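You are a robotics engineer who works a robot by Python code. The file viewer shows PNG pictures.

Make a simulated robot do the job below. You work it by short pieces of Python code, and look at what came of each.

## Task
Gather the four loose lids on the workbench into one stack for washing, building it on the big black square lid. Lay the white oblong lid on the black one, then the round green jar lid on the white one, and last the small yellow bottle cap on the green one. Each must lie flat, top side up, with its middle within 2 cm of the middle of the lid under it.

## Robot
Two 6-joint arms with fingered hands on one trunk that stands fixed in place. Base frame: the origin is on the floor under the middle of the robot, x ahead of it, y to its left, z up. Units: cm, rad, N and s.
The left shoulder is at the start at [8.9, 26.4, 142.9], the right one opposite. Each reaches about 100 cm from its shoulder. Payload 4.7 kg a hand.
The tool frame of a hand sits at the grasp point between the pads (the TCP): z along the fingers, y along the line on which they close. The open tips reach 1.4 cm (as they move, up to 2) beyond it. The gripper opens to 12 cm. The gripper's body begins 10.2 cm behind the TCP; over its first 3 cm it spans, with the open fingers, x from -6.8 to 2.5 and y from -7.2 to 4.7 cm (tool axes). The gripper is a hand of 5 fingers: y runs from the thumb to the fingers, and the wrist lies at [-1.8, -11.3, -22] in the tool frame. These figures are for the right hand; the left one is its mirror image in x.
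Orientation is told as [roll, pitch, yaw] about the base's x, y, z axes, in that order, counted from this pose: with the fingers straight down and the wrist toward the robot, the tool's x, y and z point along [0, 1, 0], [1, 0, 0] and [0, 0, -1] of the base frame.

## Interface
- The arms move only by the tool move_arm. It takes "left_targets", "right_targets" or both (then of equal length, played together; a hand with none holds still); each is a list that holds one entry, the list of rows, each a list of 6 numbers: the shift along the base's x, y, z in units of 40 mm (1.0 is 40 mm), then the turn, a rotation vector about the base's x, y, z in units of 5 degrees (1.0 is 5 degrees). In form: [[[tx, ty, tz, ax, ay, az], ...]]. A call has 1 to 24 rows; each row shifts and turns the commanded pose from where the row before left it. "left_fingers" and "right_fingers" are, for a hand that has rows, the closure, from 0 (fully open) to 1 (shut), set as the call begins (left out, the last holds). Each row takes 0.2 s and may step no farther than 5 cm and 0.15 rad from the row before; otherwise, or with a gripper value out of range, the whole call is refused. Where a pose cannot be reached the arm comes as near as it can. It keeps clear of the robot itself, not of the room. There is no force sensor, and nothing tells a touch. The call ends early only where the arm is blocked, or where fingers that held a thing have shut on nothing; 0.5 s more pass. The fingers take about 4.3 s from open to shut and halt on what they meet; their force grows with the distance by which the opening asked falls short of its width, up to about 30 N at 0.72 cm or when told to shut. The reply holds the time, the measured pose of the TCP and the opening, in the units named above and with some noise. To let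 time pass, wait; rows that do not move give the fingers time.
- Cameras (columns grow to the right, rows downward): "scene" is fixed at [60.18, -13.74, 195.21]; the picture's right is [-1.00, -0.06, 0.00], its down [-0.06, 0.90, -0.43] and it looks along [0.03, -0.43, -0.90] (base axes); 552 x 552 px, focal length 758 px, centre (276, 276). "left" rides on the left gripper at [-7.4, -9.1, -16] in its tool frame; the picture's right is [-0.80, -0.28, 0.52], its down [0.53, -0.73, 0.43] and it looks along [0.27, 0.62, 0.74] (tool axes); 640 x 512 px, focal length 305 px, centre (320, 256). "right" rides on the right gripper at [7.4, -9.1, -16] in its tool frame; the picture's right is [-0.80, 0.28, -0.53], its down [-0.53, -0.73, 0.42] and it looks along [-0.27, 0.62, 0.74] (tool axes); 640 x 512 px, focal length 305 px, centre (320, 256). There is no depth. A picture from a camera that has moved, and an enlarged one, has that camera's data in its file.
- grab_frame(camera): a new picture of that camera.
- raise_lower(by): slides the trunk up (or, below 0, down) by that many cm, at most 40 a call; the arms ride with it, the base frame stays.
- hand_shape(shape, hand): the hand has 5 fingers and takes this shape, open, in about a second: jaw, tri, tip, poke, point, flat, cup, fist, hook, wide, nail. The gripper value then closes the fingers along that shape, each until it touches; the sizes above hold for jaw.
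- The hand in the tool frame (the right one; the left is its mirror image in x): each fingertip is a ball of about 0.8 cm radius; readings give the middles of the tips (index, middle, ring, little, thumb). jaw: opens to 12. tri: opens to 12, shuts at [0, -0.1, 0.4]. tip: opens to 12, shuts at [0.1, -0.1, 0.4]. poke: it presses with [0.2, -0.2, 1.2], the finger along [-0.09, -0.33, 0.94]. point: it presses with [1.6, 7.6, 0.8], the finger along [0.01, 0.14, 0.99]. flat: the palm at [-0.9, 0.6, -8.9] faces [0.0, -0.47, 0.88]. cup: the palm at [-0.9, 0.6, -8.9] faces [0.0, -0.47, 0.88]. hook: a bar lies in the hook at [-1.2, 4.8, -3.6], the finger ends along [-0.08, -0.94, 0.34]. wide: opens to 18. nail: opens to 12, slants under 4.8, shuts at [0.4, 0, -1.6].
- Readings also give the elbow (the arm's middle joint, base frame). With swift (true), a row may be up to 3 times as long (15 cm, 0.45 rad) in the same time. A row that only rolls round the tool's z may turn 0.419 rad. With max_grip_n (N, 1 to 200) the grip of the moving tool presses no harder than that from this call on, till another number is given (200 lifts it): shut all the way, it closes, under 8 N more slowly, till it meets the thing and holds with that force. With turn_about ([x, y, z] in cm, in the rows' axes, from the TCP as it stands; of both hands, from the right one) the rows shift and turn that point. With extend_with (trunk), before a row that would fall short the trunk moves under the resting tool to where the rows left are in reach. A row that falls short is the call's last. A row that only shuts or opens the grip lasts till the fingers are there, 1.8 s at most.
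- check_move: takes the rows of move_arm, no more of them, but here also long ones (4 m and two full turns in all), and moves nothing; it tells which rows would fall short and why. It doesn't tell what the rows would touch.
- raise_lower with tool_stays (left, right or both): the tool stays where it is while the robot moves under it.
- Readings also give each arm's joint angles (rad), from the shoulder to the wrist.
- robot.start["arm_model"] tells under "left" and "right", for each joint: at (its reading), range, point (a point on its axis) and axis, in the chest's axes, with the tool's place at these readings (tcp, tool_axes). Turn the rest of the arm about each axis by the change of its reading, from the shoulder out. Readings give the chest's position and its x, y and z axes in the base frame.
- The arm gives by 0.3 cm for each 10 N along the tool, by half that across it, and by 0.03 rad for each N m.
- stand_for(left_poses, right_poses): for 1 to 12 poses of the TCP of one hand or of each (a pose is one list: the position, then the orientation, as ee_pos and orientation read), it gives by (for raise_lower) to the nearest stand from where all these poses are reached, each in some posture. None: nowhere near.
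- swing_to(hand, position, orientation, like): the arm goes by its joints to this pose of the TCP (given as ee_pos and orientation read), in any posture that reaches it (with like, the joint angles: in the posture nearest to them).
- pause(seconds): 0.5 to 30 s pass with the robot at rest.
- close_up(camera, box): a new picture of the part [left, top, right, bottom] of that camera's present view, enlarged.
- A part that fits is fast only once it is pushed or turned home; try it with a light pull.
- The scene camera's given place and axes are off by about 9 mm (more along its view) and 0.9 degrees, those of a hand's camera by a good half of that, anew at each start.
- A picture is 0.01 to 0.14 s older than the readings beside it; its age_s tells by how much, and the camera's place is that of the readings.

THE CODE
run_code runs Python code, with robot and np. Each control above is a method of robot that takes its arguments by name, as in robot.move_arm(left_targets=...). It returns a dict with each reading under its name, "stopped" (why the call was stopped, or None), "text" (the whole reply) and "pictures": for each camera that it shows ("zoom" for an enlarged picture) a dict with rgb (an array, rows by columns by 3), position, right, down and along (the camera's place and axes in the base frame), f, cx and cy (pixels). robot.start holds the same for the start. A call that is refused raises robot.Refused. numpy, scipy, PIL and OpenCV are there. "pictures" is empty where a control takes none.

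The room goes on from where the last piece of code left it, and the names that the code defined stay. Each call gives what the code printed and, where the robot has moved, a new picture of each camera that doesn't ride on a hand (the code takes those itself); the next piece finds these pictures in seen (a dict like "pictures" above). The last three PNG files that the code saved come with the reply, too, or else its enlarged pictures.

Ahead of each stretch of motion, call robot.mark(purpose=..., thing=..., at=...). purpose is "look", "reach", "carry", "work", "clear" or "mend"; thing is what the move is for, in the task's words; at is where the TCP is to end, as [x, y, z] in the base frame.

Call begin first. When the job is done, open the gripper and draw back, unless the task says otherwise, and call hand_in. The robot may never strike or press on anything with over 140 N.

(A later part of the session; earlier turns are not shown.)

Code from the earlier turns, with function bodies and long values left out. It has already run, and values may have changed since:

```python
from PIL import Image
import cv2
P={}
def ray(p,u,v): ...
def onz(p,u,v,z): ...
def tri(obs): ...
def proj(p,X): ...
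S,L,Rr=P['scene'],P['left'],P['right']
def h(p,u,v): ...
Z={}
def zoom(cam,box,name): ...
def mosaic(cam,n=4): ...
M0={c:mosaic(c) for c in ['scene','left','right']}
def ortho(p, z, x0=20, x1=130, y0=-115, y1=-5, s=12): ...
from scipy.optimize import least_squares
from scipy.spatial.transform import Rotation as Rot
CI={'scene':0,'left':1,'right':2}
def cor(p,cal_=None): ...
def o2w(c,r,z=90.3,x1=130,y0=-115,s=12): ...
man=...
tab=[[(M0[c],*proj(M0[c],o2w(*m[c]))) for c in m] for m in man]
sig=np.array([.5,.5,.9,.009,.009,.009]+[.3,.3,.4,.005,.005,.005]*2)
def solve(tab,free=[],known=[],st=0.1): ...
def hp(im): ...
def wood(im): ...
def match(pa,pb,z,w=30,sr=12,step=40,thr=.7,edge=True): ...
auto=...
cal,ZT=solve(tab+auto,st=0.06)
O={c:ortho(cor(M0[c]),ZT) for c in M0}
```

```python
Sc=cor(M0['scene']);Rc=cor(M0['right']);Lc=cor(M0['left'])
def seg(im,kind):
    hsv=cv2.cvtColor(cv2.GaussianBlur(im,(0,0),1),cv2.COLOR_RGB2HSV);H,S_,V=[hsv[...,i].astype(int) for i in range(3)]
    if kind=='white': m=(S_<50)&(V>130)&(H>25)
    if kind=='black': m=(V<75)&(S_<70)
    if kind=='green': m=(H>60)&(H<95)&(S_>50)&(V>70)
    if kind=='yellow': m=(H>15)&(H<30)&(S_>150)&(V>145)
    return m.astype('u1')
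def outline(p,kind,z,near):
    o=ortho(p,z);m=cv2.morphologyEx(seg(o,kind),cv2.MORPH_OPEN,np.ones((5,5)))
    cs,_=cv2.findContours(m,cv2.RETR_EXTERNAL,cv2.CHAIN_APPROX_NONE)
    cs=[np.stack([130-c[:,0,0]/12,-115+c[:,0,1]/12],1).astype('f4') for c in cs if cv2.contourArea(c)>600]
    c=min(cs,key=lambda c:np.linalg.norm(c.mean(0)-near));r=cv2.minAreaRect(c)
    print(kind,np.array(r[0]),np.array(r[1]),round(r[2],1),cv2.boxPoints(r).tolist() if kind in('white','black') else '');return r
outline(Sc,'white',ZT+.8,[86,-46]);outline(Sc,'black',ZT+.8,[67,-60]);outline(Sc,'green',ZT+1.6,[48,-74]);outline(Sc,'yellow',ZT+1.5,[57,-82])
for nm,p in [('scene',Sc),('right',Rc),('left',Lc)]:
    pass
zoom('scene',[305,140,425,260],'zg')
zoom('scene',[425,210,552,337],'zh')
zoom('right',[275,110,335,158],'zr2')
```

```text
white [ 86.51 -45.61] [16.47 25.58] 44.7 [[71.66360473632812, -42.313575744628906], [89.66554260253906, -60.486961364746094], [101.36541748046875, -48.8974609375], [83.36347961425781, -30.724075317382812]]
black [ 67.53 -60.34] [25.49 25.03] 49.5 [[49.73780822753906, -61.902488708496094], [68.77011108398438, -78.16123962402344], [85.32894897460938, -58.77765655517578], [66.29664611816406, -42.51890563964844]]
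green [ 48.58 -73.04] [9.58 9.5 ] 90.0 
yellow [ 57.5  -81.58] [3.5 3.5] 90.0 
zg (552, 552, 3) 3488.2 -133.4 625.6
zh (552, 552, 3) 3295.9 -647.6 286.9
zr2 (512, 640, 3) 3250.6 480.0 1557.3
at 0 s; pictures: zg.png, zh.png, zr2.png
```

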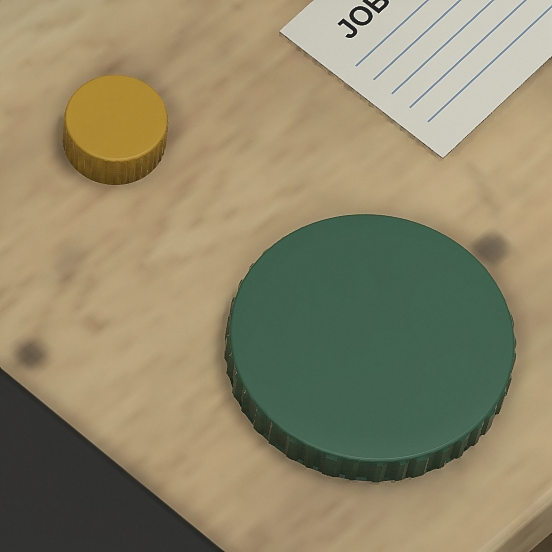

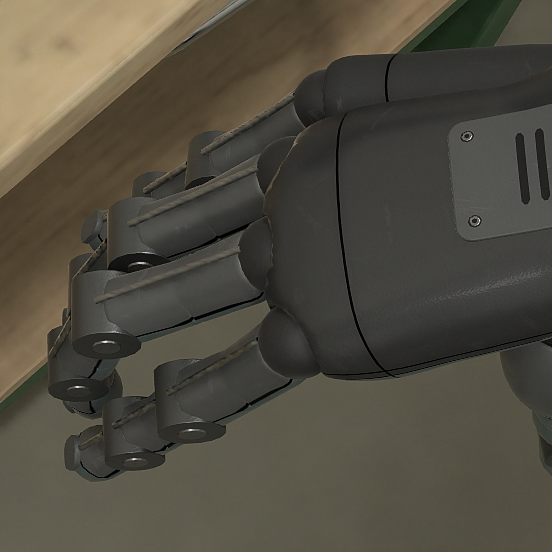

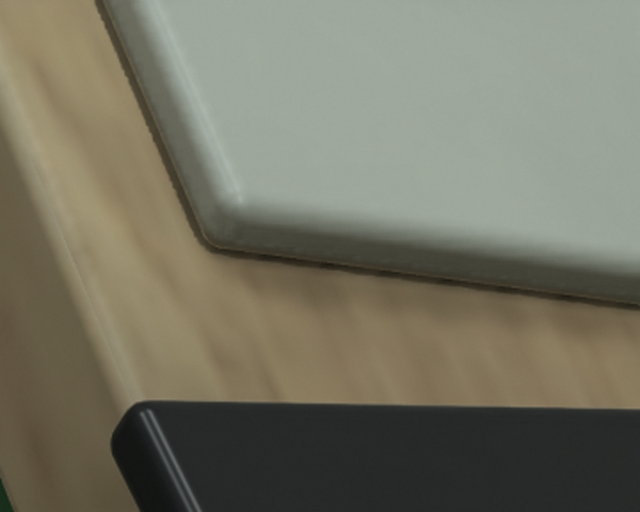

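```python
R0=np.array([[0,1,0],[1,0,0],[0,0,-1.]]).T
def Rof(rpy): return Rot.from_euler('xyz',rpy).as_matrix()@R0
def Rd(pitch,yaw,roll=0): return Rof(np.radians([roll,pitch,yaw]))
am=robot.start['arm_model']['right']
chest0=np.array(robot.start['chest position']);CA=np.array(robot.start['chest axes']).T
def fk(q,dz=0):
    Rm=np.eye(3);t=np.zeros(3);pts=[]
    for i in range(7):
        p=np.array(am['point'][i]);a=np.array(am['axis'][i]);pts.append(Rm@p+t)
        Ri=Rot.from_rotvec(a*(q[i]-am['at'][i])).as_matrix()
        t=t+Rm@(p-Ri@p);Rm=Rm@Ri
    c=chest0+[0,0,dz]
    return c+CA@(Rm@np.array(am['tcp'])+t),CA@Rm@np.array(am['tool_axes']).T,[c+CA@p for p in pts]
idx=[0,1,3,4,5,6];rg=np.array(am['range'])[idx]
def ik(p,Rt,q0,dz):
    def f(x):
        q=np.zeros(7);q[idx]=x;a,b,_=fk(q,dz);return np.r_[a-p,30*Rot.from_matrix(b@Rt.T).as_rotvec()]
    s=least_squares(f,np.clip(np.array(q0)[idx],rg[:,0]+1e-4,rg[:,1]-1e-4),bounds=(rg[:,0],rg[:,1]));q=np.zeros(7);q[idx]=s.x
    return q,np.linalg.norm(s.fun)
poses=[([35.2,-50.9,104.7],0,0),([86,-45,96],0,-45),([86,-45,90.8],0,-45),([78.6,-37.5,90.8],0,-45),([68,-27,95],-45,-45),([66,-25,89],-90,-45),([72,-31,89],-90,-45),([72,-31,94],-95,-45),([56.5,-51,94],-95,-40.5),([56.5,-51,90.3],-90,-40.5),([51,-46,88],-60,-40.5),([48.6,-73,97],0,-40),([48.6,-73,90],0,-40),([67.5,-60.3,92],0,-40),([57.5,-81.6,90],0,-40)]
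for dz in [-15,-22,-30]:
    q=np.array(am['at']);print(dz)
    for p,pi,ya in poses:
        q,e=ik(np.array(p),Rd(pi,ya),q,dz);el=fk(q,dz)[2][3];print(p,pi,ya,q,round(e,2),el)
print(robot.stand_for(right_poses=[list(p)+[0,float(np.radians(a)),float(np.radians(b))] for p,a,b in poses[2:14]]))
o=ortho(Sc,ZT,x0=40,x1=95,y0=-75,y1=-20,s=20);Image.fromarray(o).save('e.png')
o=ortho(Rc,ZT,x0=40,x1=95,y0=-75,y1=-20,s=20);Image.fromarray(o).save('e2.png')
```

```text
-15
[35.2, -50.9, 104.7] 0 0 [-0.37  1.92  0.    2.51  0.81 -0.9   1.31] 7.53 [ 10.01 -67.08 140.39]
[86, -45, 96] 0 -45 [ 0.96  0.43  0.    0.98 -0.05 -1.49  0.75] 0.0 [ 45.32 -38.24 108.67]
[86, -45, 90.8] 0 -45 [ 0.92  0.41  0.    0.92 -0.08 -1.38  0.78] 0.0 [ 44.51 -37.6  106.84]
[78.6, -37.5, 90.8] 0 -45 [ 0.74  0.3   0.    1.37 -0.18 -1.67  0.8 ] 0.0 [ 39.77 -34.97  99.32]
[68, -27, 95] -45 -45 [ 0.28 -0.33  0.    1.85 -1.32 -1.    0.79] 0.0 [ 20.43 -12.32  88.58]
[66, -25, 89] -90 -45 [ 0.21 -0.24  0.    1.18 -2.61 -1.21  2.13] 0.0 [ 18.14 -16.16  86.69]
[72, -31, 89] -90 -45 [ 0.35 -0.1   0.    1.02 -2.47 -1.23  2.16] 0.0 [ 24.36 -21.55  87.75]
[72, -31, 94] -95 -45 [ 0.35 -0.09  0.    1.13 -2.52 -1.19  2.12] 0.0 [ 24.19 -21.97  87.62]
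[56.5, -51, 94] -95 -40.5 [-0.07  0.25  0.    1.6  -2.29 -1.    2.28] 0.0 [  6.98 -37.46  85.32]
[56.5, -51, 90.3] -90 -40.5 [-0.08  0.23  0.    1.56 -2.26 -0.97  2.28] 0.0 [  6.44 -36.43  85.07]
[51, -46, 88] -60 -40.5 [-0.27  0.08  0.    2.06 -1.39 -0.67  1.35] 0.0 [ -1.42 -29.75  84.84]
[48.6, -73, 97] 0 -40 [-0.22  1.55  0.    1.81  0.93 -1.    1.1 ] 0.0 [  6.77 -69.46 125.72]
[48.6, -73, 90] 0 -40 [-0.16  1.33  0.    1.75  0.78 -1.06  1.  ] 0.0 [  6.31 -68.2  116.39]
[67.5, -60.3, 92] 0 -40 [ 0.45  0.81  0.    1.57  0.38 -1.53  0.74] 0.0 [ 27.03 -56.17 102.56]
[57.5, -81.6, 90] 0 -40 [ 0.21  1.16  0.    1.25  0.81 -1.07  0.54] 0.0 [ 16.56 -65.42 111.05]
-22
[35.2, -50.9, 104.7] 0 0 [ 0.    1.92  0.    2.51  1.22 -1.14  1.13] 9.65 [ 10.22 -66.77 134.43]
[86, -45, 96] 0 -45 [ 1.03  0.47  0.    1.03 -0.03 -1.61  0.72] 0.0 [ 46.68 -38.82 104.96]
[86, -45, 90.8] 0 -45 [ 0.98  0.44  0.    1.   -0.05 -1.52  0.75] 0.0 [ 45.65 -38.42 102.43]
[78.6, -37.5, 90.8] 0 -45 [ 0.82  0.34  0.    1.44 -0.14 -1.81  0.77] 0.0 [ 42.06 -35.85  95.39]
[68, -27, 95] -45 -45 [ 0.38 -0.33  0.    1.96 -1.24 -1.11  0.6 ] 0.0 [ 23.76 -11.88  83.01]
[66, -25, 89] -90 -45 [ 0.17 -0.28  0.    1.43 -2.61 -1.01  2.01] 0.0 [ 16.68 -14.49  79.81]
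[72, -31, 89] -90 -45 [ 0.31 -0.11  0.    1.29 -2.42 -1.04  1.99] 0.0 [ 22.77 -20.97  80.19]
[72, -31, 94] -95 -45 [ 0.33 -0.1   0.    1.37 -2.46 -1.01  1.97] 0.0 [ 23.4  -21.51  80.36]
[56.5, -51, 94] -95 -40.5 [-0.08  0.3   0.    1.81 -2.12 -0.88  2.07] 0.0 [  6.7  -39.34  78.86]
[56.5, -51, 90.3] -90 -40.5 [-0.1   0.27  0.    1.78 -2.08 -0.86  2.06] 0.0 [  5.82 -38.08  78.5 ]
[51, -46, 88] -60 -40.5 [-0.22  0.11  0.    2.25 -1.12 -0.76  1.03] 0.0 [  0.34 -31.35  77.69]
[48.6, -73, 97] 0 -40 [-0.43  1.92  0.    1.8   1.15 -0.75  1.25] 0.56 [  9.92 -67.15 133.19]
[48.6, -73, 90] 0 -40 [-0.22  1.55  0.    1.81  0.93 -1.    1.1 ] 0.0 [  6.77 -69.46 118.72]
[67.5, -60.3, 92] 0 -40 [ 0.52  0.89  0.    1.62  0.46 -1.65  0.76] 0.0 [ 28.61 -57.94  99.31]
[57.5, -81.6, 90] 0 -40 [ 0.23  1.27  0.    1.32  0.9  -1.16  0.57] 0.0 [ 16.28 -66.99 108.44]
-30
[35.2, -50.9, 104.7] 0 0 [ 0.37  1.92  0.    2.42  1.58 -1.38  0.96] 10.38 [ 10.06 -66.44 127.49]
[86, -45, 96] 0 -45 [ 1.14  0.51  0.    1.03 -0.01 -1.71  0.68] 0.0 [ 48.31 -39.04 101.73]
[86, -45, 90.8] 0 -45 [ 1.07  0.48  0.    1.04 -0.02 -1.65  0.71] 0.0 [ 47.26 -38.96  98.51]
[78.6, -37.5, 90.8] 0 -45 [ 0.93  0.39  0.    1.46 -0.1  -1.94  0.74] 0.0 [ 44.82 -36.63  91.88]
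[68, -27, 95] -45 -45 [ 0.54 -0.29  0.    2.05 -1.18 -1.27  0.42] 0.0 [ 28.96 -12.24  77.5 ]
[66, -25, 89] -90 -45 [ 0.18 -0.33  0.    1.65 -2.55 -0.82  1.85] 0.0 [ 16.86 -12.61  72.47]
[72, -31, 89] -90 -45 [ 0.32 -0.13  0.    1.52 -2.31 -0.87  1.78] 0.0 [ 23.03 -20.37  72.38]
[72, -31, 94] -95 -45 [ 0.35 -0.1   0.    1.58 -2.34 -0.84  1.76] 0.0 [ 24.35 -21.13  72.8 ]
[56.5, -51, 94] -95 -40.5 [-0.05  0.38  0.    2.01 -1.84 -0.81  1.77] 0.0 [  8.06 -42.35  71.93]
[56.5, -51, 90.3] -90 -40.5 [-0.08  0.34  0.    1.99 -1.81 -0.79  1.75] 0.0 [  6.84 -40.8   71.34]
[51, -46, 88] -60 -40.5 [-0.12  0.19  0.    2.44 -0.89 -0.98  0.75] 0.0 [  4.87 -34.6   69.73]
[48.6, -73, 97] 0 -40 [-0.2   1.92  0.    1.73  1.34 -0.98  1.03] 2.77 [ 10.16 -66.94 125.87]
[48.6, -73, 90] 0 -40 [-0.4   1.92  0.    1.8   1.18 -0.78  1.22] 0.93 [  9.96 -67.12 125.27]
[67.5, -60.3, 92] 0 -40 [-0.79  2.57  0.    1.71  1.18 -0.19  1.85] 7.6 [ 27.1  -52.81 138.24]
[57.5, -81.6, 90] 0 -40 [-1.1   2.46  0.    1.24  2.85 -0.22  0.03] 0.0 [ 27.5  -58.01 130.86]
{'stopped': None, 'text': 'by: None', 'by': None, 'pictures': {}}
at 0 s; pictures: scene, e.png, e2.png
```

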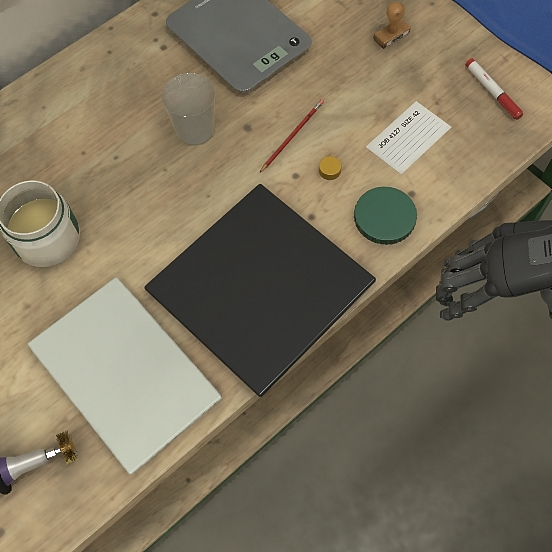

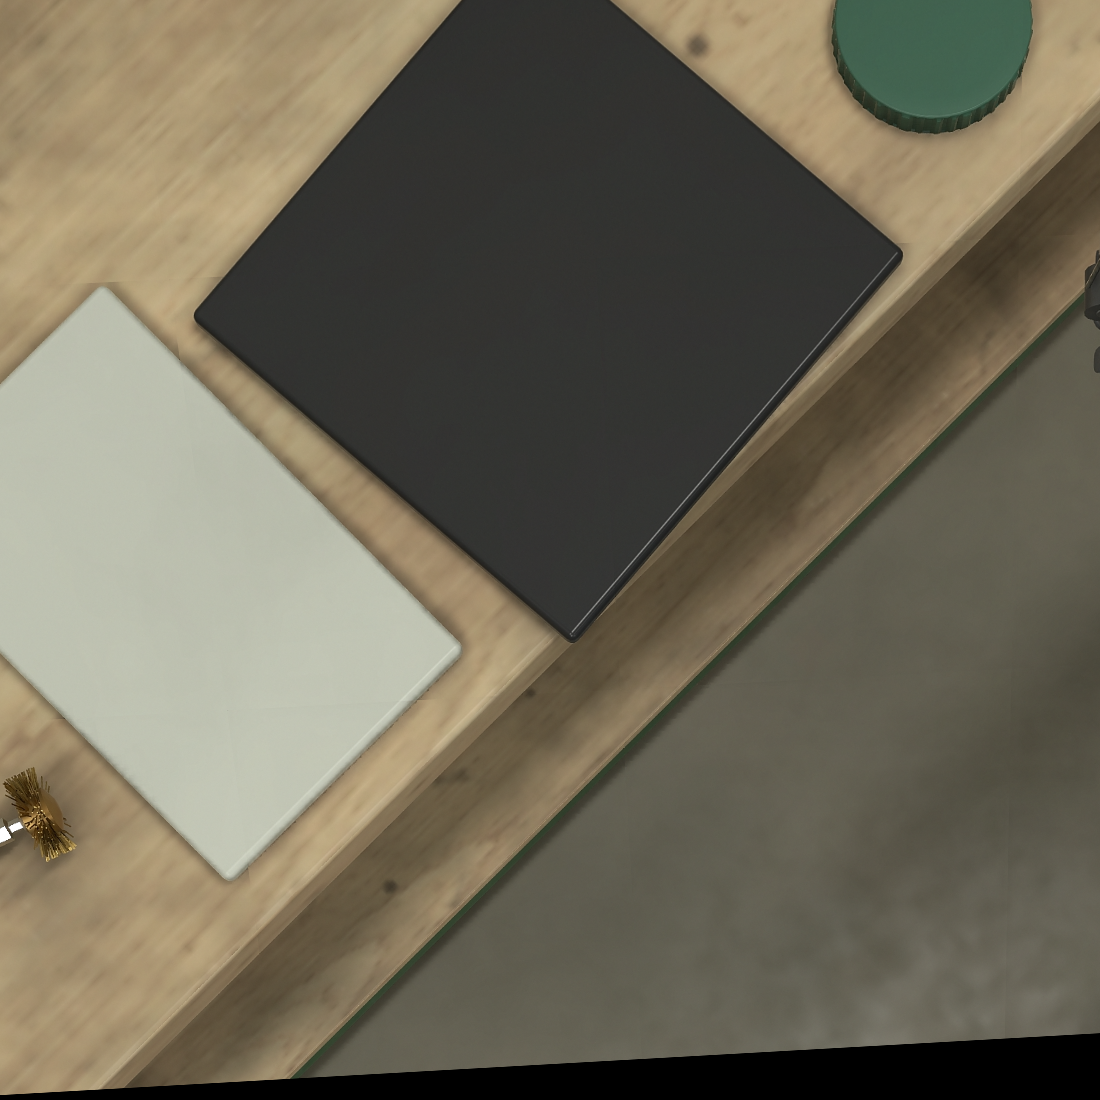

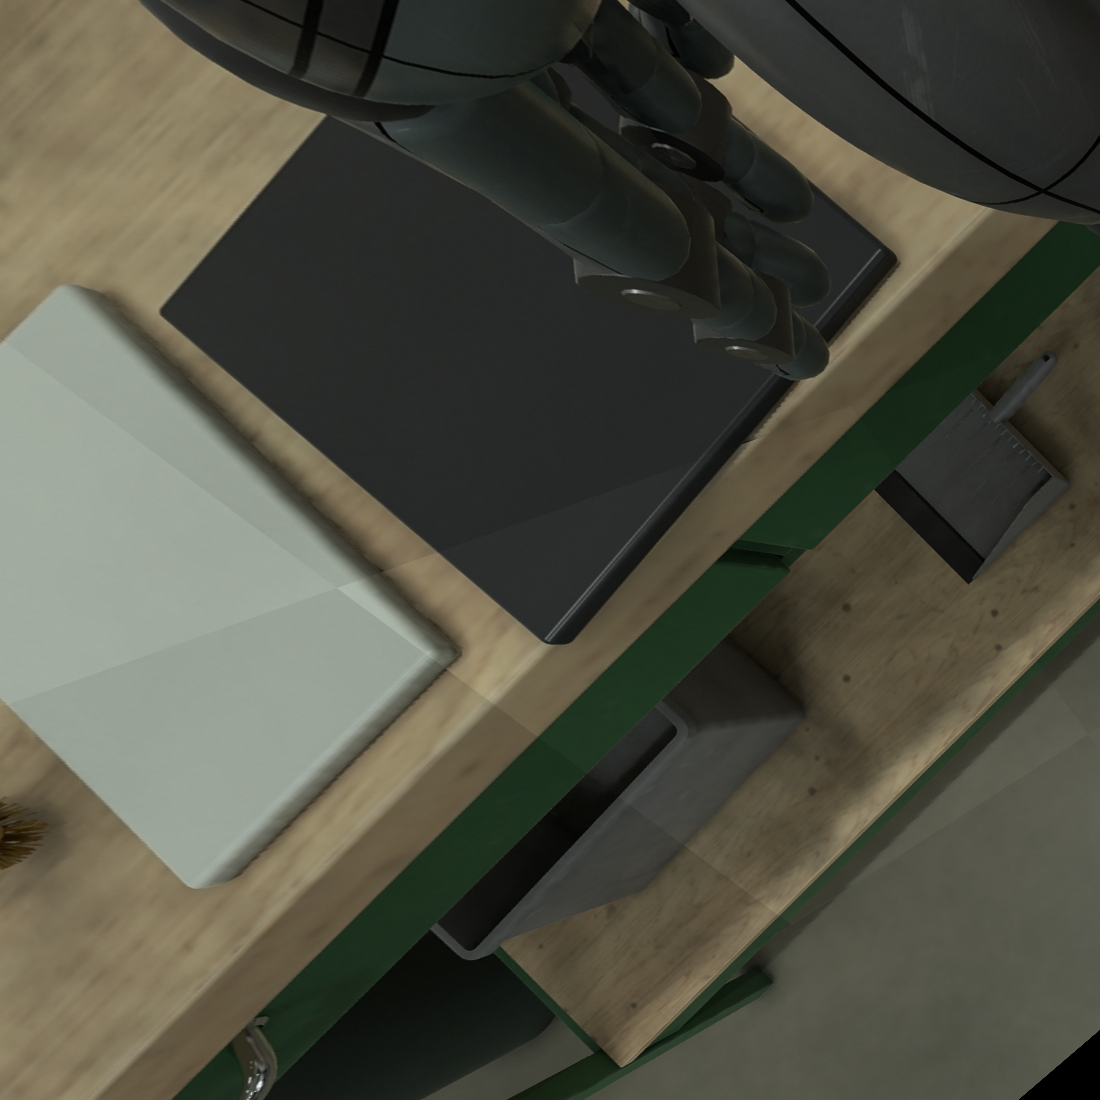

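```python
def sf(ps): return robot.stand_for(right_poses=[[float(v) for v in p]+[float(v) for v in Rot.from_matrix(R@R0.T).as_euler('xyz')] for p,R in ps])['by']
import warnings;warnings.filterwarnings('ignore')
for p,a,b in poses[1:]: print(p,a,b,sf([(p,Rd(a,b))]))
for pi in [-90,-75]:
  for ya in [-45,-30,-15,0]:
    print(pi,ya,[sf([(p,Rd(pi,ya+d))]) for p,d in [([68,-28,89],0),([72,-31.5,89],0),([56.5,-51,90.3],4.5),([52,-47,90],4.5)]])
flip=np.diag([-1,-1,1.])
for ya in [-45,-30,-15,0]:
    print('thumb up',ya,[sf([(p,Rd(-90,ya+d)@flip)]) for p,d in [([68,-28,89],0),([72,-31.5,89],0),([56.5,-51,90.3],4.5),([52,-47,90],4.5)]])
```

```text
[86, -45, 96] 0 -45 None
[86, -45, 90.8] 0 -45 None
[78.6, -37.5, 90.8] 0 -45 -30.0
[68, -27, 95] -45 -45 -40.0
[66, -25, 89] -90 -45 -70.0
[72, -31, 89] -90 -45 -40.0
[72, -31, 94] -95 -45 -30.0
[56.5, -51, 94] -95 -40.5 -20.0
[56.5, -51, 90.3] -90 -40.5 -20.0
[51, -46, 88] -60 -40.5 0.0
[48.6, -73, 97] 0 -40 0.0
[48.6, -73, 90] 0 -40 0.0
[67.5, -60.3, 92] 0 -40 -20.0
[57.5, -81.6, 90] 0 -40 -30.0
-90 -45 [-60.0, -40.0, -20.0, -20.0]
-90 -30 [-20.0, -30.0, -20.0, -10.0]
-90 -15 [-20.0, -30.0, -20.0, -20.0]
-90 0 [-20.0, -30.0, -20.0, -20.0]
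-75 -45 [-60.0, -40.0, -10.0, -10.0]
-75 -30 [-50.0, -20.0, -10.0, -10.0]
-75 -15 [-20.0, -20.0, -10.0, -10.0]
-75 0 [-20.0, -20.0, -20.0, -10.0]
thumb up -45 [-40.0, -20.0, 0.0, 0.0]
thumb up -30 [-40.0, -10.0, 0.0, 0.0]
thumb up -15 [0.0, -10.0, 0.0, 0.0]
thumb up 0 [-30.0, -20.0, 0.0, 0.0]
at 0 s; pictures: scene
```

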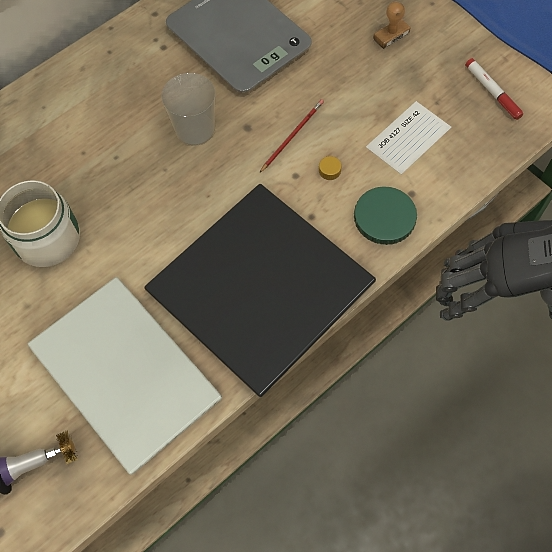

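```python
cp=np.array(robot.start['right_ee_pos']);cR=Rof(robot.start['right_orientation'])
def chk(ps,dz=0,p0=None,Rs=None):
    p=cp.copy();R=cR.copy();rows=[]
    for q,Q in ps:
        q=np.array(q,float)-[0,0,dz]
        rows.append([float(v) for v in np.r_[(q-p)/4,np.degrees(Rot.from_matrix(Q@R.T).as_rotvec())/5]]);p,R=q,Q
    try: return robot.check_move(right_targets=[rows])['text']
    except robot.Refused as e: return 'REF '+str(e)
for dz in [0,-12,-22]:
  for ya in [-45,-30,-15]:
    print(dz,ya,chk([([70,-45,102],Rd(0,-30)),([85,-44.5,95],Rd(0,ya)),([85,-44.5,90.8],Rd(0,ya)),([78,-37.5,90.8],Rd(0,ya)),([70,-29,97],Rd(-45,ya)),([67,-27,89],Rd(-90,ya)),([72,-31.5,89],Rd(-90,ya)),([72,-31.5,94],Rd(-90,ya)),([56.5,-51,94],Rd(-90,ya+4.5)),([56.5,-51,90.3],Rd(-90,ya+4.5)),([52,-47,89],Rd(-60,ya+4.5))],dz))
```

```text
0 -45 right hand would fall short: row 5, 6, 7, 8, 9 (row 5: the arm would meet the robot's body; short by 2.9 cm and 0.175 rad; another posture of the arm reaches the last pose; with extend_with the robot looks for a place from which the rows are in reach)
right fingertips at the last pose, as now bent (base frame): [[55.2, -48.8, 94.9], [54.0, -50.3, 94.9], [52.4, -51.6, 95.2], [49.7, -51.7, 96.1], [49.5, -44.8, 83.1]]
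0 -30 right hand would fall short: row 6, 7 (row 6: the arm would meet the robot's body; short by 8.8 cm and 0.768 rad; another posture of the arm reaches the last pose; with extend_with the robot looks for a place from which the rows are in reach)
right fingertips at the last pose, as now bent (base frame): [[55.6, -47.9, 94.9], [54.8, -49.7, 94.9], [53.6, -51.3, 95.2], [51.0, -52.1, 96.1], [49.0, -45.5, 83.1]]
0 -15 right hand would fall short: row 7, 9, 10, 11 (row 7: the arm is stretched; short by 2.8 cm and 0.0 rad; another posture of the arm reaches the last pose; with extend_with the robot looks for a place from which the rows are in reach)
right fingertips at the last pose, as now bent (base frame): [[55.7, -46.9, 94.9], [55.4, -48.8, 94.9], [54.7, -50.7, 95.2], [52.4, -52.1, 96.1], [48.8, -46.3, 83.1]]
-12 -45 right hand would fall short: row 5, 6, 7, 8, 9, 10, 11 (row 5: the arm would meet the robot's body; short by 2.6 cm and 0.157 rad; another posture of the arm reaches the last pose; with extend_with the robot looks for a place from which the rows are in reach)
right fingertips at the last pose, as now bent (base frame): [[55.2, -48.8, 106.9], [54.0, -50.3, 106.9], [52.4, -51.6, 107.2], [49.7, -51.7, 108.1], [49.5, -44.8, 95.1]]
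-12 -30 right hand would fall short: row 5, 6, 7, 8 (row 5: the arm would meet the robot's body; short by 0.7 cm and 0.035 rad; another posture of the arm reaches the last pose; with extend_with the robot looks for a place from which the rows are in reach)
right fingertips at the last pose, as now bent (base frame): [[55.6, -47.9, 106.9], [54.8, -49.7, 106.9], [53.6, -51.3, 107.2], [51.0, -52.1, 108.1], [49.0, -45.5, 95.1]]
-12 -15 right hand would fall short: row 6 (row 6: joint 4 at its end (1 is at the shoulder); short by 0.4 cm and 0.035 rad; another posture of the arm reaches the last pose; with extend_with the robot looks for a place from which the rows are in reach)
right fingertips at the last pose, as now bent (base frame): [[55.7, -46.9, 106.9], [55.4, -48.8, 106.9], [54.7, -50.7, 107.2], [52.4, -52.1, 108.1], [48.8, -46.3, 95.1]]
-22 -45 right hand would fall short: row 5, 6, 7, 8, 9, 10, 11 (row 5: the arm would meet the robot's body; short by 1.4 cm and 0.087 rad; another posture of the arm reaches the last pose; with extend_with the robot looks for a place from which the rows are in reach)
right fingertips at the last pose, as now bent (base frame): [[55.2, -48.8, 116.9], [54.0, -50.3, 116.9], [52.4, -51.6, 117.2], [49.7, -51.7, 118.1], [49.5, -44.8, 105.1]]
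-22 -30 right hand would fall short: row 6, 7, 8, 9 (row 6: the arm would meet the robot's body; short by 8.6 cm and 0.768 rad; another posture of the arm reaches the last pose; with extend_with the robot looks for a place from which the rows are in reach)
right fingertips at the last pose, as now bent (base frame): [[55.6, -47.9, 116.9], [54.8, -49.7, 116.9], [53.6, -51.3, 117.2], [51.0, -52.1, 118.1], [49.0, -45.5, 105.1]]
-22 -15 every row is in reach
right fingertips at the last pose, as now bent (base frame): [[55.7, -46.9, 116.9], [55.4, -48.8, 116.9], [54.7, -50.7, 117.2], [52.4, -52.1, 118.1], [48.8, -46.3, 105.1]]
at 0 s; pictures: scene
```

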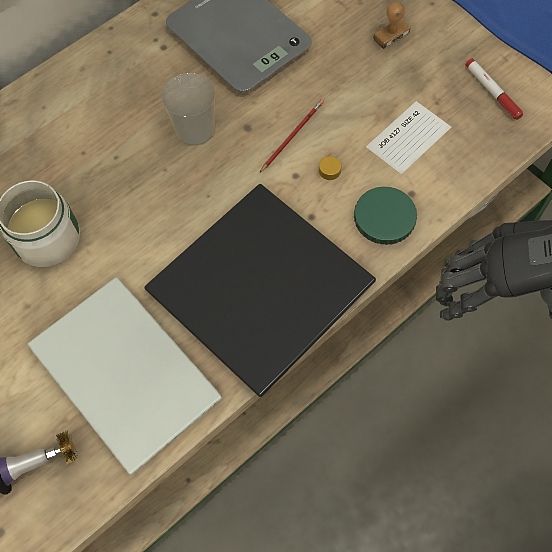

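```python
def dirv(a): return np.array([np.cos(np.radians(a)),np.sin(np.radians(a)),0])
UP=np.array([0,0,1.])
Wc=np.array([86.5,-45.6,0]);Bc=np.array([67.55,-60.35,0]);eW=dirv(-45.3);eB=dirv(-40.5)
for dz in [-18,-22,-26]:
  for ya in [-18,-22,-26]:
    W2=Wc-9.6*eW;G=W2-10.5*dirv(ya);G2=Bc-5.5*eB-10.5*dirv(ya+4.8)
    print(dz,ya,chk([(Wc+UP*95,Rd(0,ya)),(Wc+UP*91,Rd(0,ya)),(W2+UP*91,Rd(0,ya)),(G+UP*96,Rd(-35,ya)),(G-8*dirv(ya)+UP*92,Rd(-70,ya)),(G-7*dirv(ya)+UP*89,Rd(-90,ya)),(G+UP*89,Rd(-90,ya)),(G+UP*94,Rd(-98,ya)),(G2+UP*94,Rd(-98,ya+4.8)),(G2+UP*90.2,Rd(-90,ya+4.8)),(G2-6*eB+UP*90.2,Rd(-80,ya)),(Bc-21*eB+UP*89,Rd(-50,-40)),(Bc-15*eB+UP*89,Rd(-50,-40)),([48.6,-73,98],Rd(0,-35)),([48.6,-73,90],Rd(0,-35)),(Bc+UP*95,Rd(0,-35)),([57.5,-81.6,95],Rd(0,-35)),([57.5,-81.6,90],Rd(0,-35))],dz).split('\n')[0])
```

```text
-18 -18 every row is in reach
-18 -22 every row is in reach
-18 -26 right hand would fall short: row 5, 6 (row 5: the arm would meet the robot's body; short by 1.5 cm and 0.105 rad; another posture of the arm reaches the last pose; with extend_with the robot looks for a place from which the rows are in reach)
-22 -18 right hand would fall short: row 14 (row 14: the arm can't take that pose from this posture; short by 5.5 cm and 0.175 rad; another posture of the arm reaches the last pose; with extend_with the robot looks for a place from which the rows are in reach)
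-22 -22 right hand would fall short: row 14 (row 14: the arm can't take that pose from this posture; short by 5.5 cm and 0.175 rad; another posture of the arm reaches the last pose; with extend_with the robot looks for a place from which the rows are in reach)
-22 -26 right hand would fall short: row 5, 6, 14, 15 (row 5: the arm would meet the robot's body; short by 1.6 cm and 0.105 rad; another posture of the arm reaches the last pose; with extend_with the robot looks for a place from which the rows are in reach)
-26 -18 right hand would fall short: row 14, 15 (row 14: the arm can't take that pose from this posture; short by 8.4 cm and 0.279 rad; another posture of the arm reaches the last pose; with extend_with the robot looks for a place from which the rows are in reach)
-26 -22 right hand would fall short: row 14, 15 (row 14: the arm can't take that pose from this posture; short by 8.5 cm and 0.279 rad; another posture of the arm reaches the last pose; with extend_with the robot looks for a place from which the rows are in reach)
-26 -26 right hand would fall short: row 5, 6, 14, 15 (row 5: the arm would meet the robot's body; short by 1.6 cm and 0.105 rad; another posture of the arm reaches the last pose; with extend_with the robot looks for a place from which the rows are in reach)
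at 0 s; pictures: scene
```

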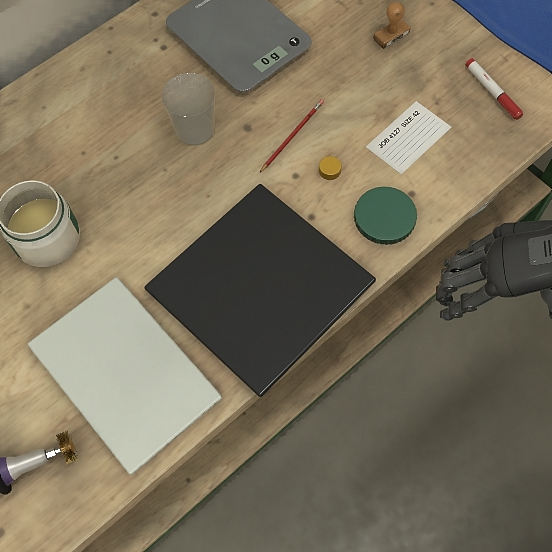

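```python
from scipy.interpolate import PchipInterpolator
last=robot.start
def plan(ps,v=4.0,w=0.125,nmin=3):
    Ps=np.array([cp]+[np.array(p,float) for p,_ in ps]);Rs=[cR]+[R for _,R in ps]
    rv=np.array([Rot.from_matrix(R@cR.T).as_rotvec() for R in Rs])
    X=np.hstack([Ps,rv])
    def cost(X): 
        d=np.diff(X,axis=0);return np.r_[0,np.cumsum(np.maximum(np.maximum(np.linalg.norm(d[:,:3],axis=1)/v,np.linalg.norm(d[:,3:],axis=1)/w),1e-6))]
    s=cost(X);f=PchipInterpolator(s,X);ss=np.linspace(0,s[-1],400);c=cost(f(ss))
    n=max(nmin,int(np.ceil(c[-1]+2)))
    sp=np.minimum(1,np.minimum(np.arange(1,n+1),np.arange(n,0,-1))/3);u=np.cumsum(sp)/sp.sum()*c[-1]
    Y=f(np.interp(u,c,ss));rows=[];p,R=cp,cR;out=[]
    for y in Y:
        Q=Rot.from_rotvec(y[3:]).as_matrix()@cR
        rows.append([float(a) for a in np.r_[(y[:3]-p)/4,np.degrees(Rot.from_matrix(Q@R.T).as_rotvec())/5]]);p,R=y[:3],Q;out.append((p,R))
    return rows,out
def tips(r=None):
    r=r or last;return np.array(r['right_ee_pos'])+np.array(r['right_fingertips'])@Rof(r['right_orientation']).T
def show(r):
    print('t',r['t'],'stopped',r['stopped'],'pos',r['right_ee_pos'],'cmd',cp,'rot err',np.degrees(Rot.from_matrix(Rof(r['right_orientation'])@cR.T).as_rotvec()),'w',r['right_grip_width'],'\n tips',r['right_fingertips'],'\n tips z',tips(r)[:,2],'q',r['right_joint angles'])
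def go(ps,v=4.0,w=0.125,nmin=3,**kw):
    global cp,cR,last
    rows,out=plan(ps,v,w,nmin);print('rows',len(rows))
    for i in range(0,len(rows),24):
        t=robot.check_move(right_targets=[rows[i:i+24]])['text']
        if not t.startswith('every'): raise RuntimeError(t)
        last=robot.move_arm(right_targets=[rows[i:i+24]],**kw)
        cp,cR=out[min(i+23,len(rows)-1)]
        if last['stopped']: print(last['text']);raise RuntimeError('stopped')
    show(last);return last
def mark(purpose,thing,at): robot.mark(purpose=purpose,thing=thing,at=[round(float(a),1) for a in at])
def pic(cam,n=2,name=None):
    p=mosaic(cam,n);p['cam']=cam
    if name: 
        im=Image.fromarray(p['rgb']);im.thumbnail((1280,1280));im.save(name+'.png')
    return p
mark('reach','white oblong lid',Wc+UP*91)
last=robot.hand_shape(shape='tri',hand='right');show(last)
go([(Wc+UP*113,Rd(0,-20))],v=4.6,right_fingers=0.58)
R1=pic('right',2,'r1');S1=pic('scene',3);st1=last
last=robot.raise_lower(by=-18);cp=cp-UP*18;show(last)
R2=pic('right',2,'r2');S2=pic('scene',3,'s2');L2=pic('left',2);st2=last
```

```text
t 0.9 stopped None pos [35.17, -50.86, 104.73] cmd [ 35.22 -50.87 104.7 ] rot err [ 0.11  0.   -0.  ] w 11.86 
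 tips [[1.0, 6.86, 0.46], [-1.08, 6.81, 0.45], [-3.02, -0.8, -6.31], [-4.31, -1.14, -6.57], [0.03, -6.86, 0.18]] 
 tips z [104.26 104.26 111.02 111.28 104.56] q [-0.672, 1.576, 0.0, 2.391, 0.449, -0.703, 1.159]
rows 14
t 5.1 stopped None pos [86.34, -45.59, 113.13] cmd [ 86.5 -45.6 113. ] rot err [-0.17 -0.12  0.12] w 5.1 
 tips [[0.98, 3.26, 0.56], [-0.92, 3.39, 0.39], [-3.05, -0.79, -6.67], [-4.36, -0.99, -7.22], [0.0, -3.57, 0.35]] 
 tips z [112.58 112.75 119.8  120.36 112.77] q [0.916, 0.527, 0.0, 1.093, 0.253, -1.414, 0.342]
t 7.9 stopped None pos [86.35, -45.55, 95.19] cmd [ 86.5 -45.6  95. ] rot err [-0.17 -0.12  0.12] w 5.1 
 tips [[0.98, 3.26, 0.56], [-0.92, 3.39, 0.39], [-3.05, -0.79, -6.67], [-4.36, -0.99, -7.22], [0.0, -3.57, 0.35]] 
 tips z [ 94.64  94.81 101.86 102.42  94.83] q [0.92, 0.529, 0.0, 1.086, 0.255, -1.412, 0.339]
at 8 s; pictures: scene, r1.png, r2.png, s2.png
```

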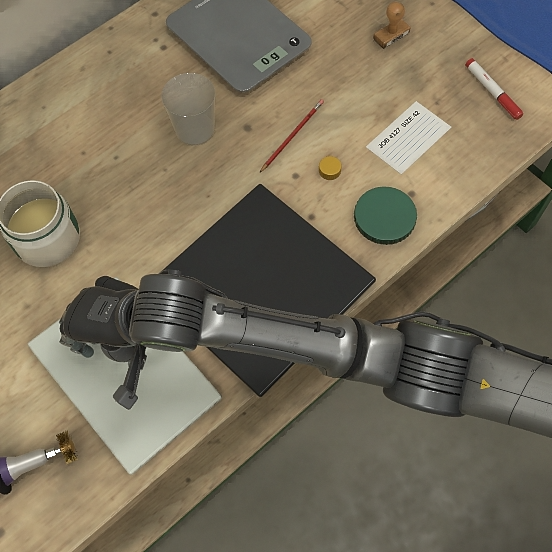

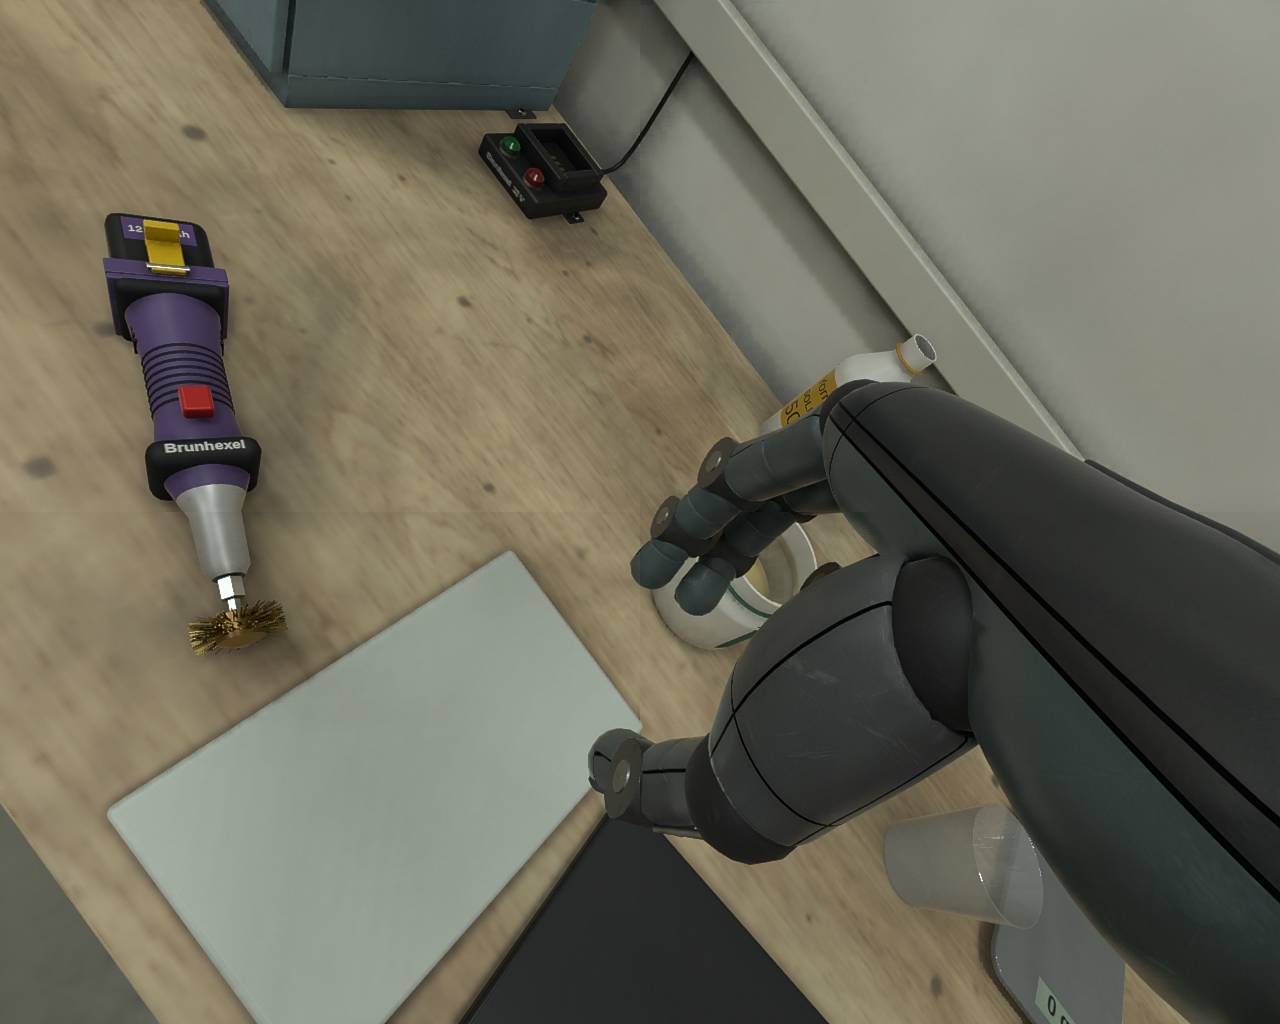

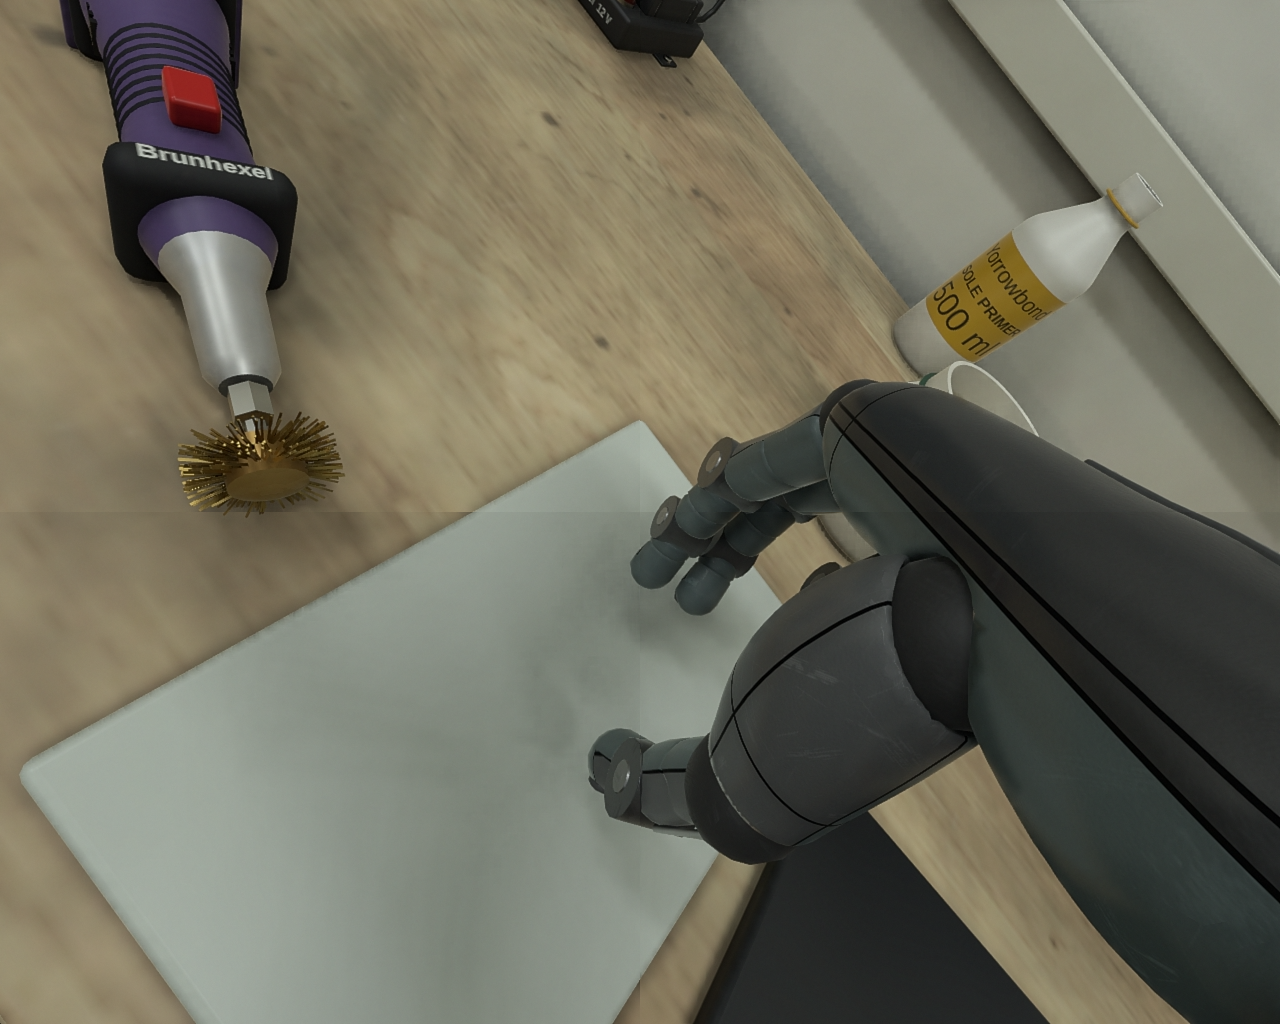

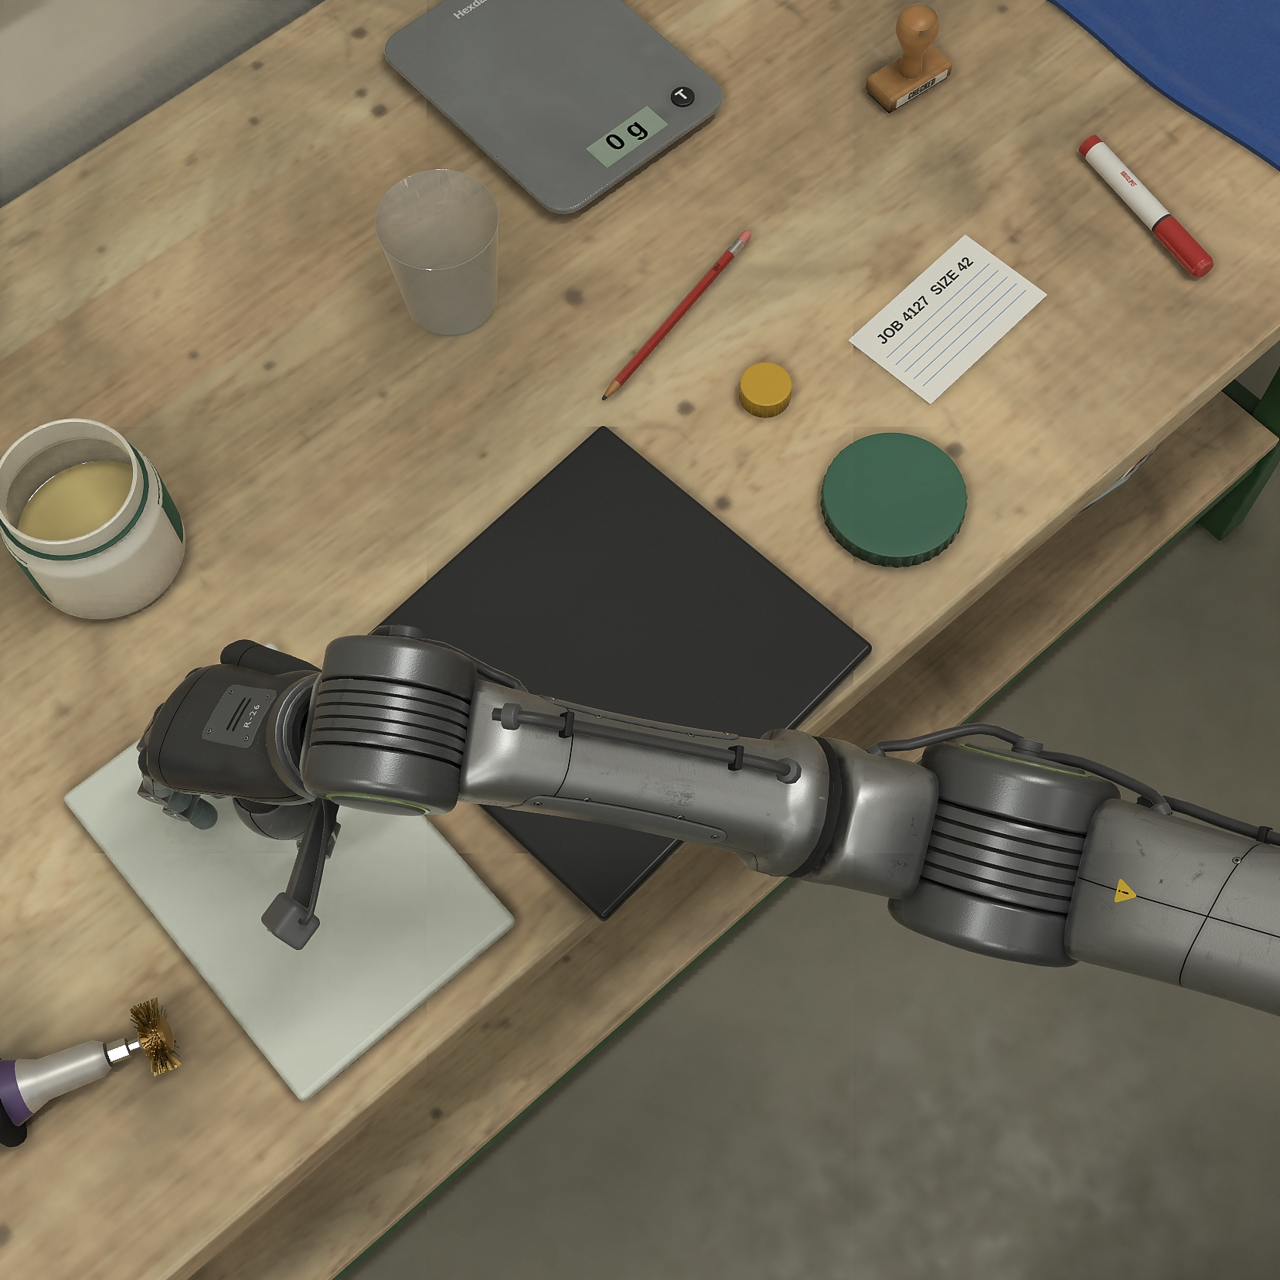

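```python
def avgstate(n=8):
    rs=[robot.grab_frame(camera='scene') for _ in range(1)]
    return rs[0]
print(avgstate().keys())
T2=tips(st2)
known=[(R2,653,567,T2[0],.1),(R2,697,592,T2[1],.1),(R2,613,754,T2[4],.12),(S2,204*1656/1280,816*1656/1280,T2[0],.15)]
for p,u,v,X,s in known: print(proj(cor(p),X),u,v)
for it in range(2):
    new=[]
    for a,b in [(R1,R2),(R1,M0['scene']),(R2,M0['scene']),(R1,M0['left']),(R2,M0['left']),(L2,M0['left']),(R1,M0['right'])]:
        m=match(a,b,ZT,w=24,sr=16,step=36);print(len(m),end=' ');new+=m
    cal,ZT=solve(tab+auto[::2]+new,known=known,st=0.12)
Sc=cor(M0['scene'])
outline(Sc,'white',ZT+.7,[86,-46]);outline(Sc,'black',ZT+.7,[67,-60]);outline(Sc,'green',ZT+1.6,[48,-74]);outline(Sc,'yellow',ZT+1.7,[57,-82])
print(tri([(cor(R1),511,551),(cor(R2),641,420)]),tri([(cor(R1),108,813),(cor(R2),22,772)]))
print(tri([(cor(R1),511,551),(cor(R2),641,420),(cor(P['scene']),57/2,688/2),(cor(dict(Z['zrw'],cam='right')),447,183)]))
for nm,p in [('a',R2),('b',R1),('c',L2)]:
    Image.fromarray(ortho(cor(p),ZT,x0=60,x1=110,y0=-70,y1=-20,s=20)//2+ortho(Sc,ZT,x0=60,x1=110,y0=-70,y1=-20,s=20)//2).save(nm+'.png')
```

```text
dict_keys(['stopped', 'text', 'taken', 'pictures'])
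[643.83 543.65] 653 567
[688.6  565.94] 697 592
[609.98 737.45] 613 754
[ 277.93 1070.08] 263.925 1055.7
100 0 2 0 75 55 0 z 89.73143936270752 +- 0.17358474466048224 cal/sig [-0.14  0.81  1.64 -2.57 -1.37  1.7   0.26 -0.1  -0.95 -1.4   0.35 -0.5
 -1.91 -2.62 -1.01 -1.19 -0.28 -0.53] rms 0.2514245888454401
99 17 4 95 76 62 87 z 89.6440971216601 +- 0.15989062862957557 cal/sig [-0.45  1.09  1.78 -2.35 -1.24  1.78  0.48 -0.45 -0.75 -1.41  0.62 -0.28
 -1.9  -2.61 -0.8  -1.47 -0.11 -0.36] rms 0.24768338076717802
white [ 85.59 -44.91] [16.11 24.91] 44.5 [[71.11531066894531, -41.676204681396484], [88.58027648925781, -59.44227981567383], [100.06852722167969, -48.14873123168945], [82.60356140136719, -30.38265609741211]]
black [ 67.   -59.25] [24.9  24.44] 49.4 [[49.615684509277344, -60.75391387939453], [68.17254638671875, -76.65979766845703], [84.37842559814453, -57.75293731689453], [65.82156372070312, -41.84705352783203]]
green [ 48.42 -71.54] [9.25 9.33] 90.0 
yellow [ 57.12 -79.71] [3.42 3.42] 90.0 
(array([ 99.94, -48.1 ,  90.55]), [0.05, 0.05]) (array([ 82.52, -30.61,  90.89]), [0.03, 0.03])
(array([ 99.76, -48.02,  90.78]), [0.05, 0.1, 0.07, 0.04])
at 8 s; pictures: a.png, b.png, c.png
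```

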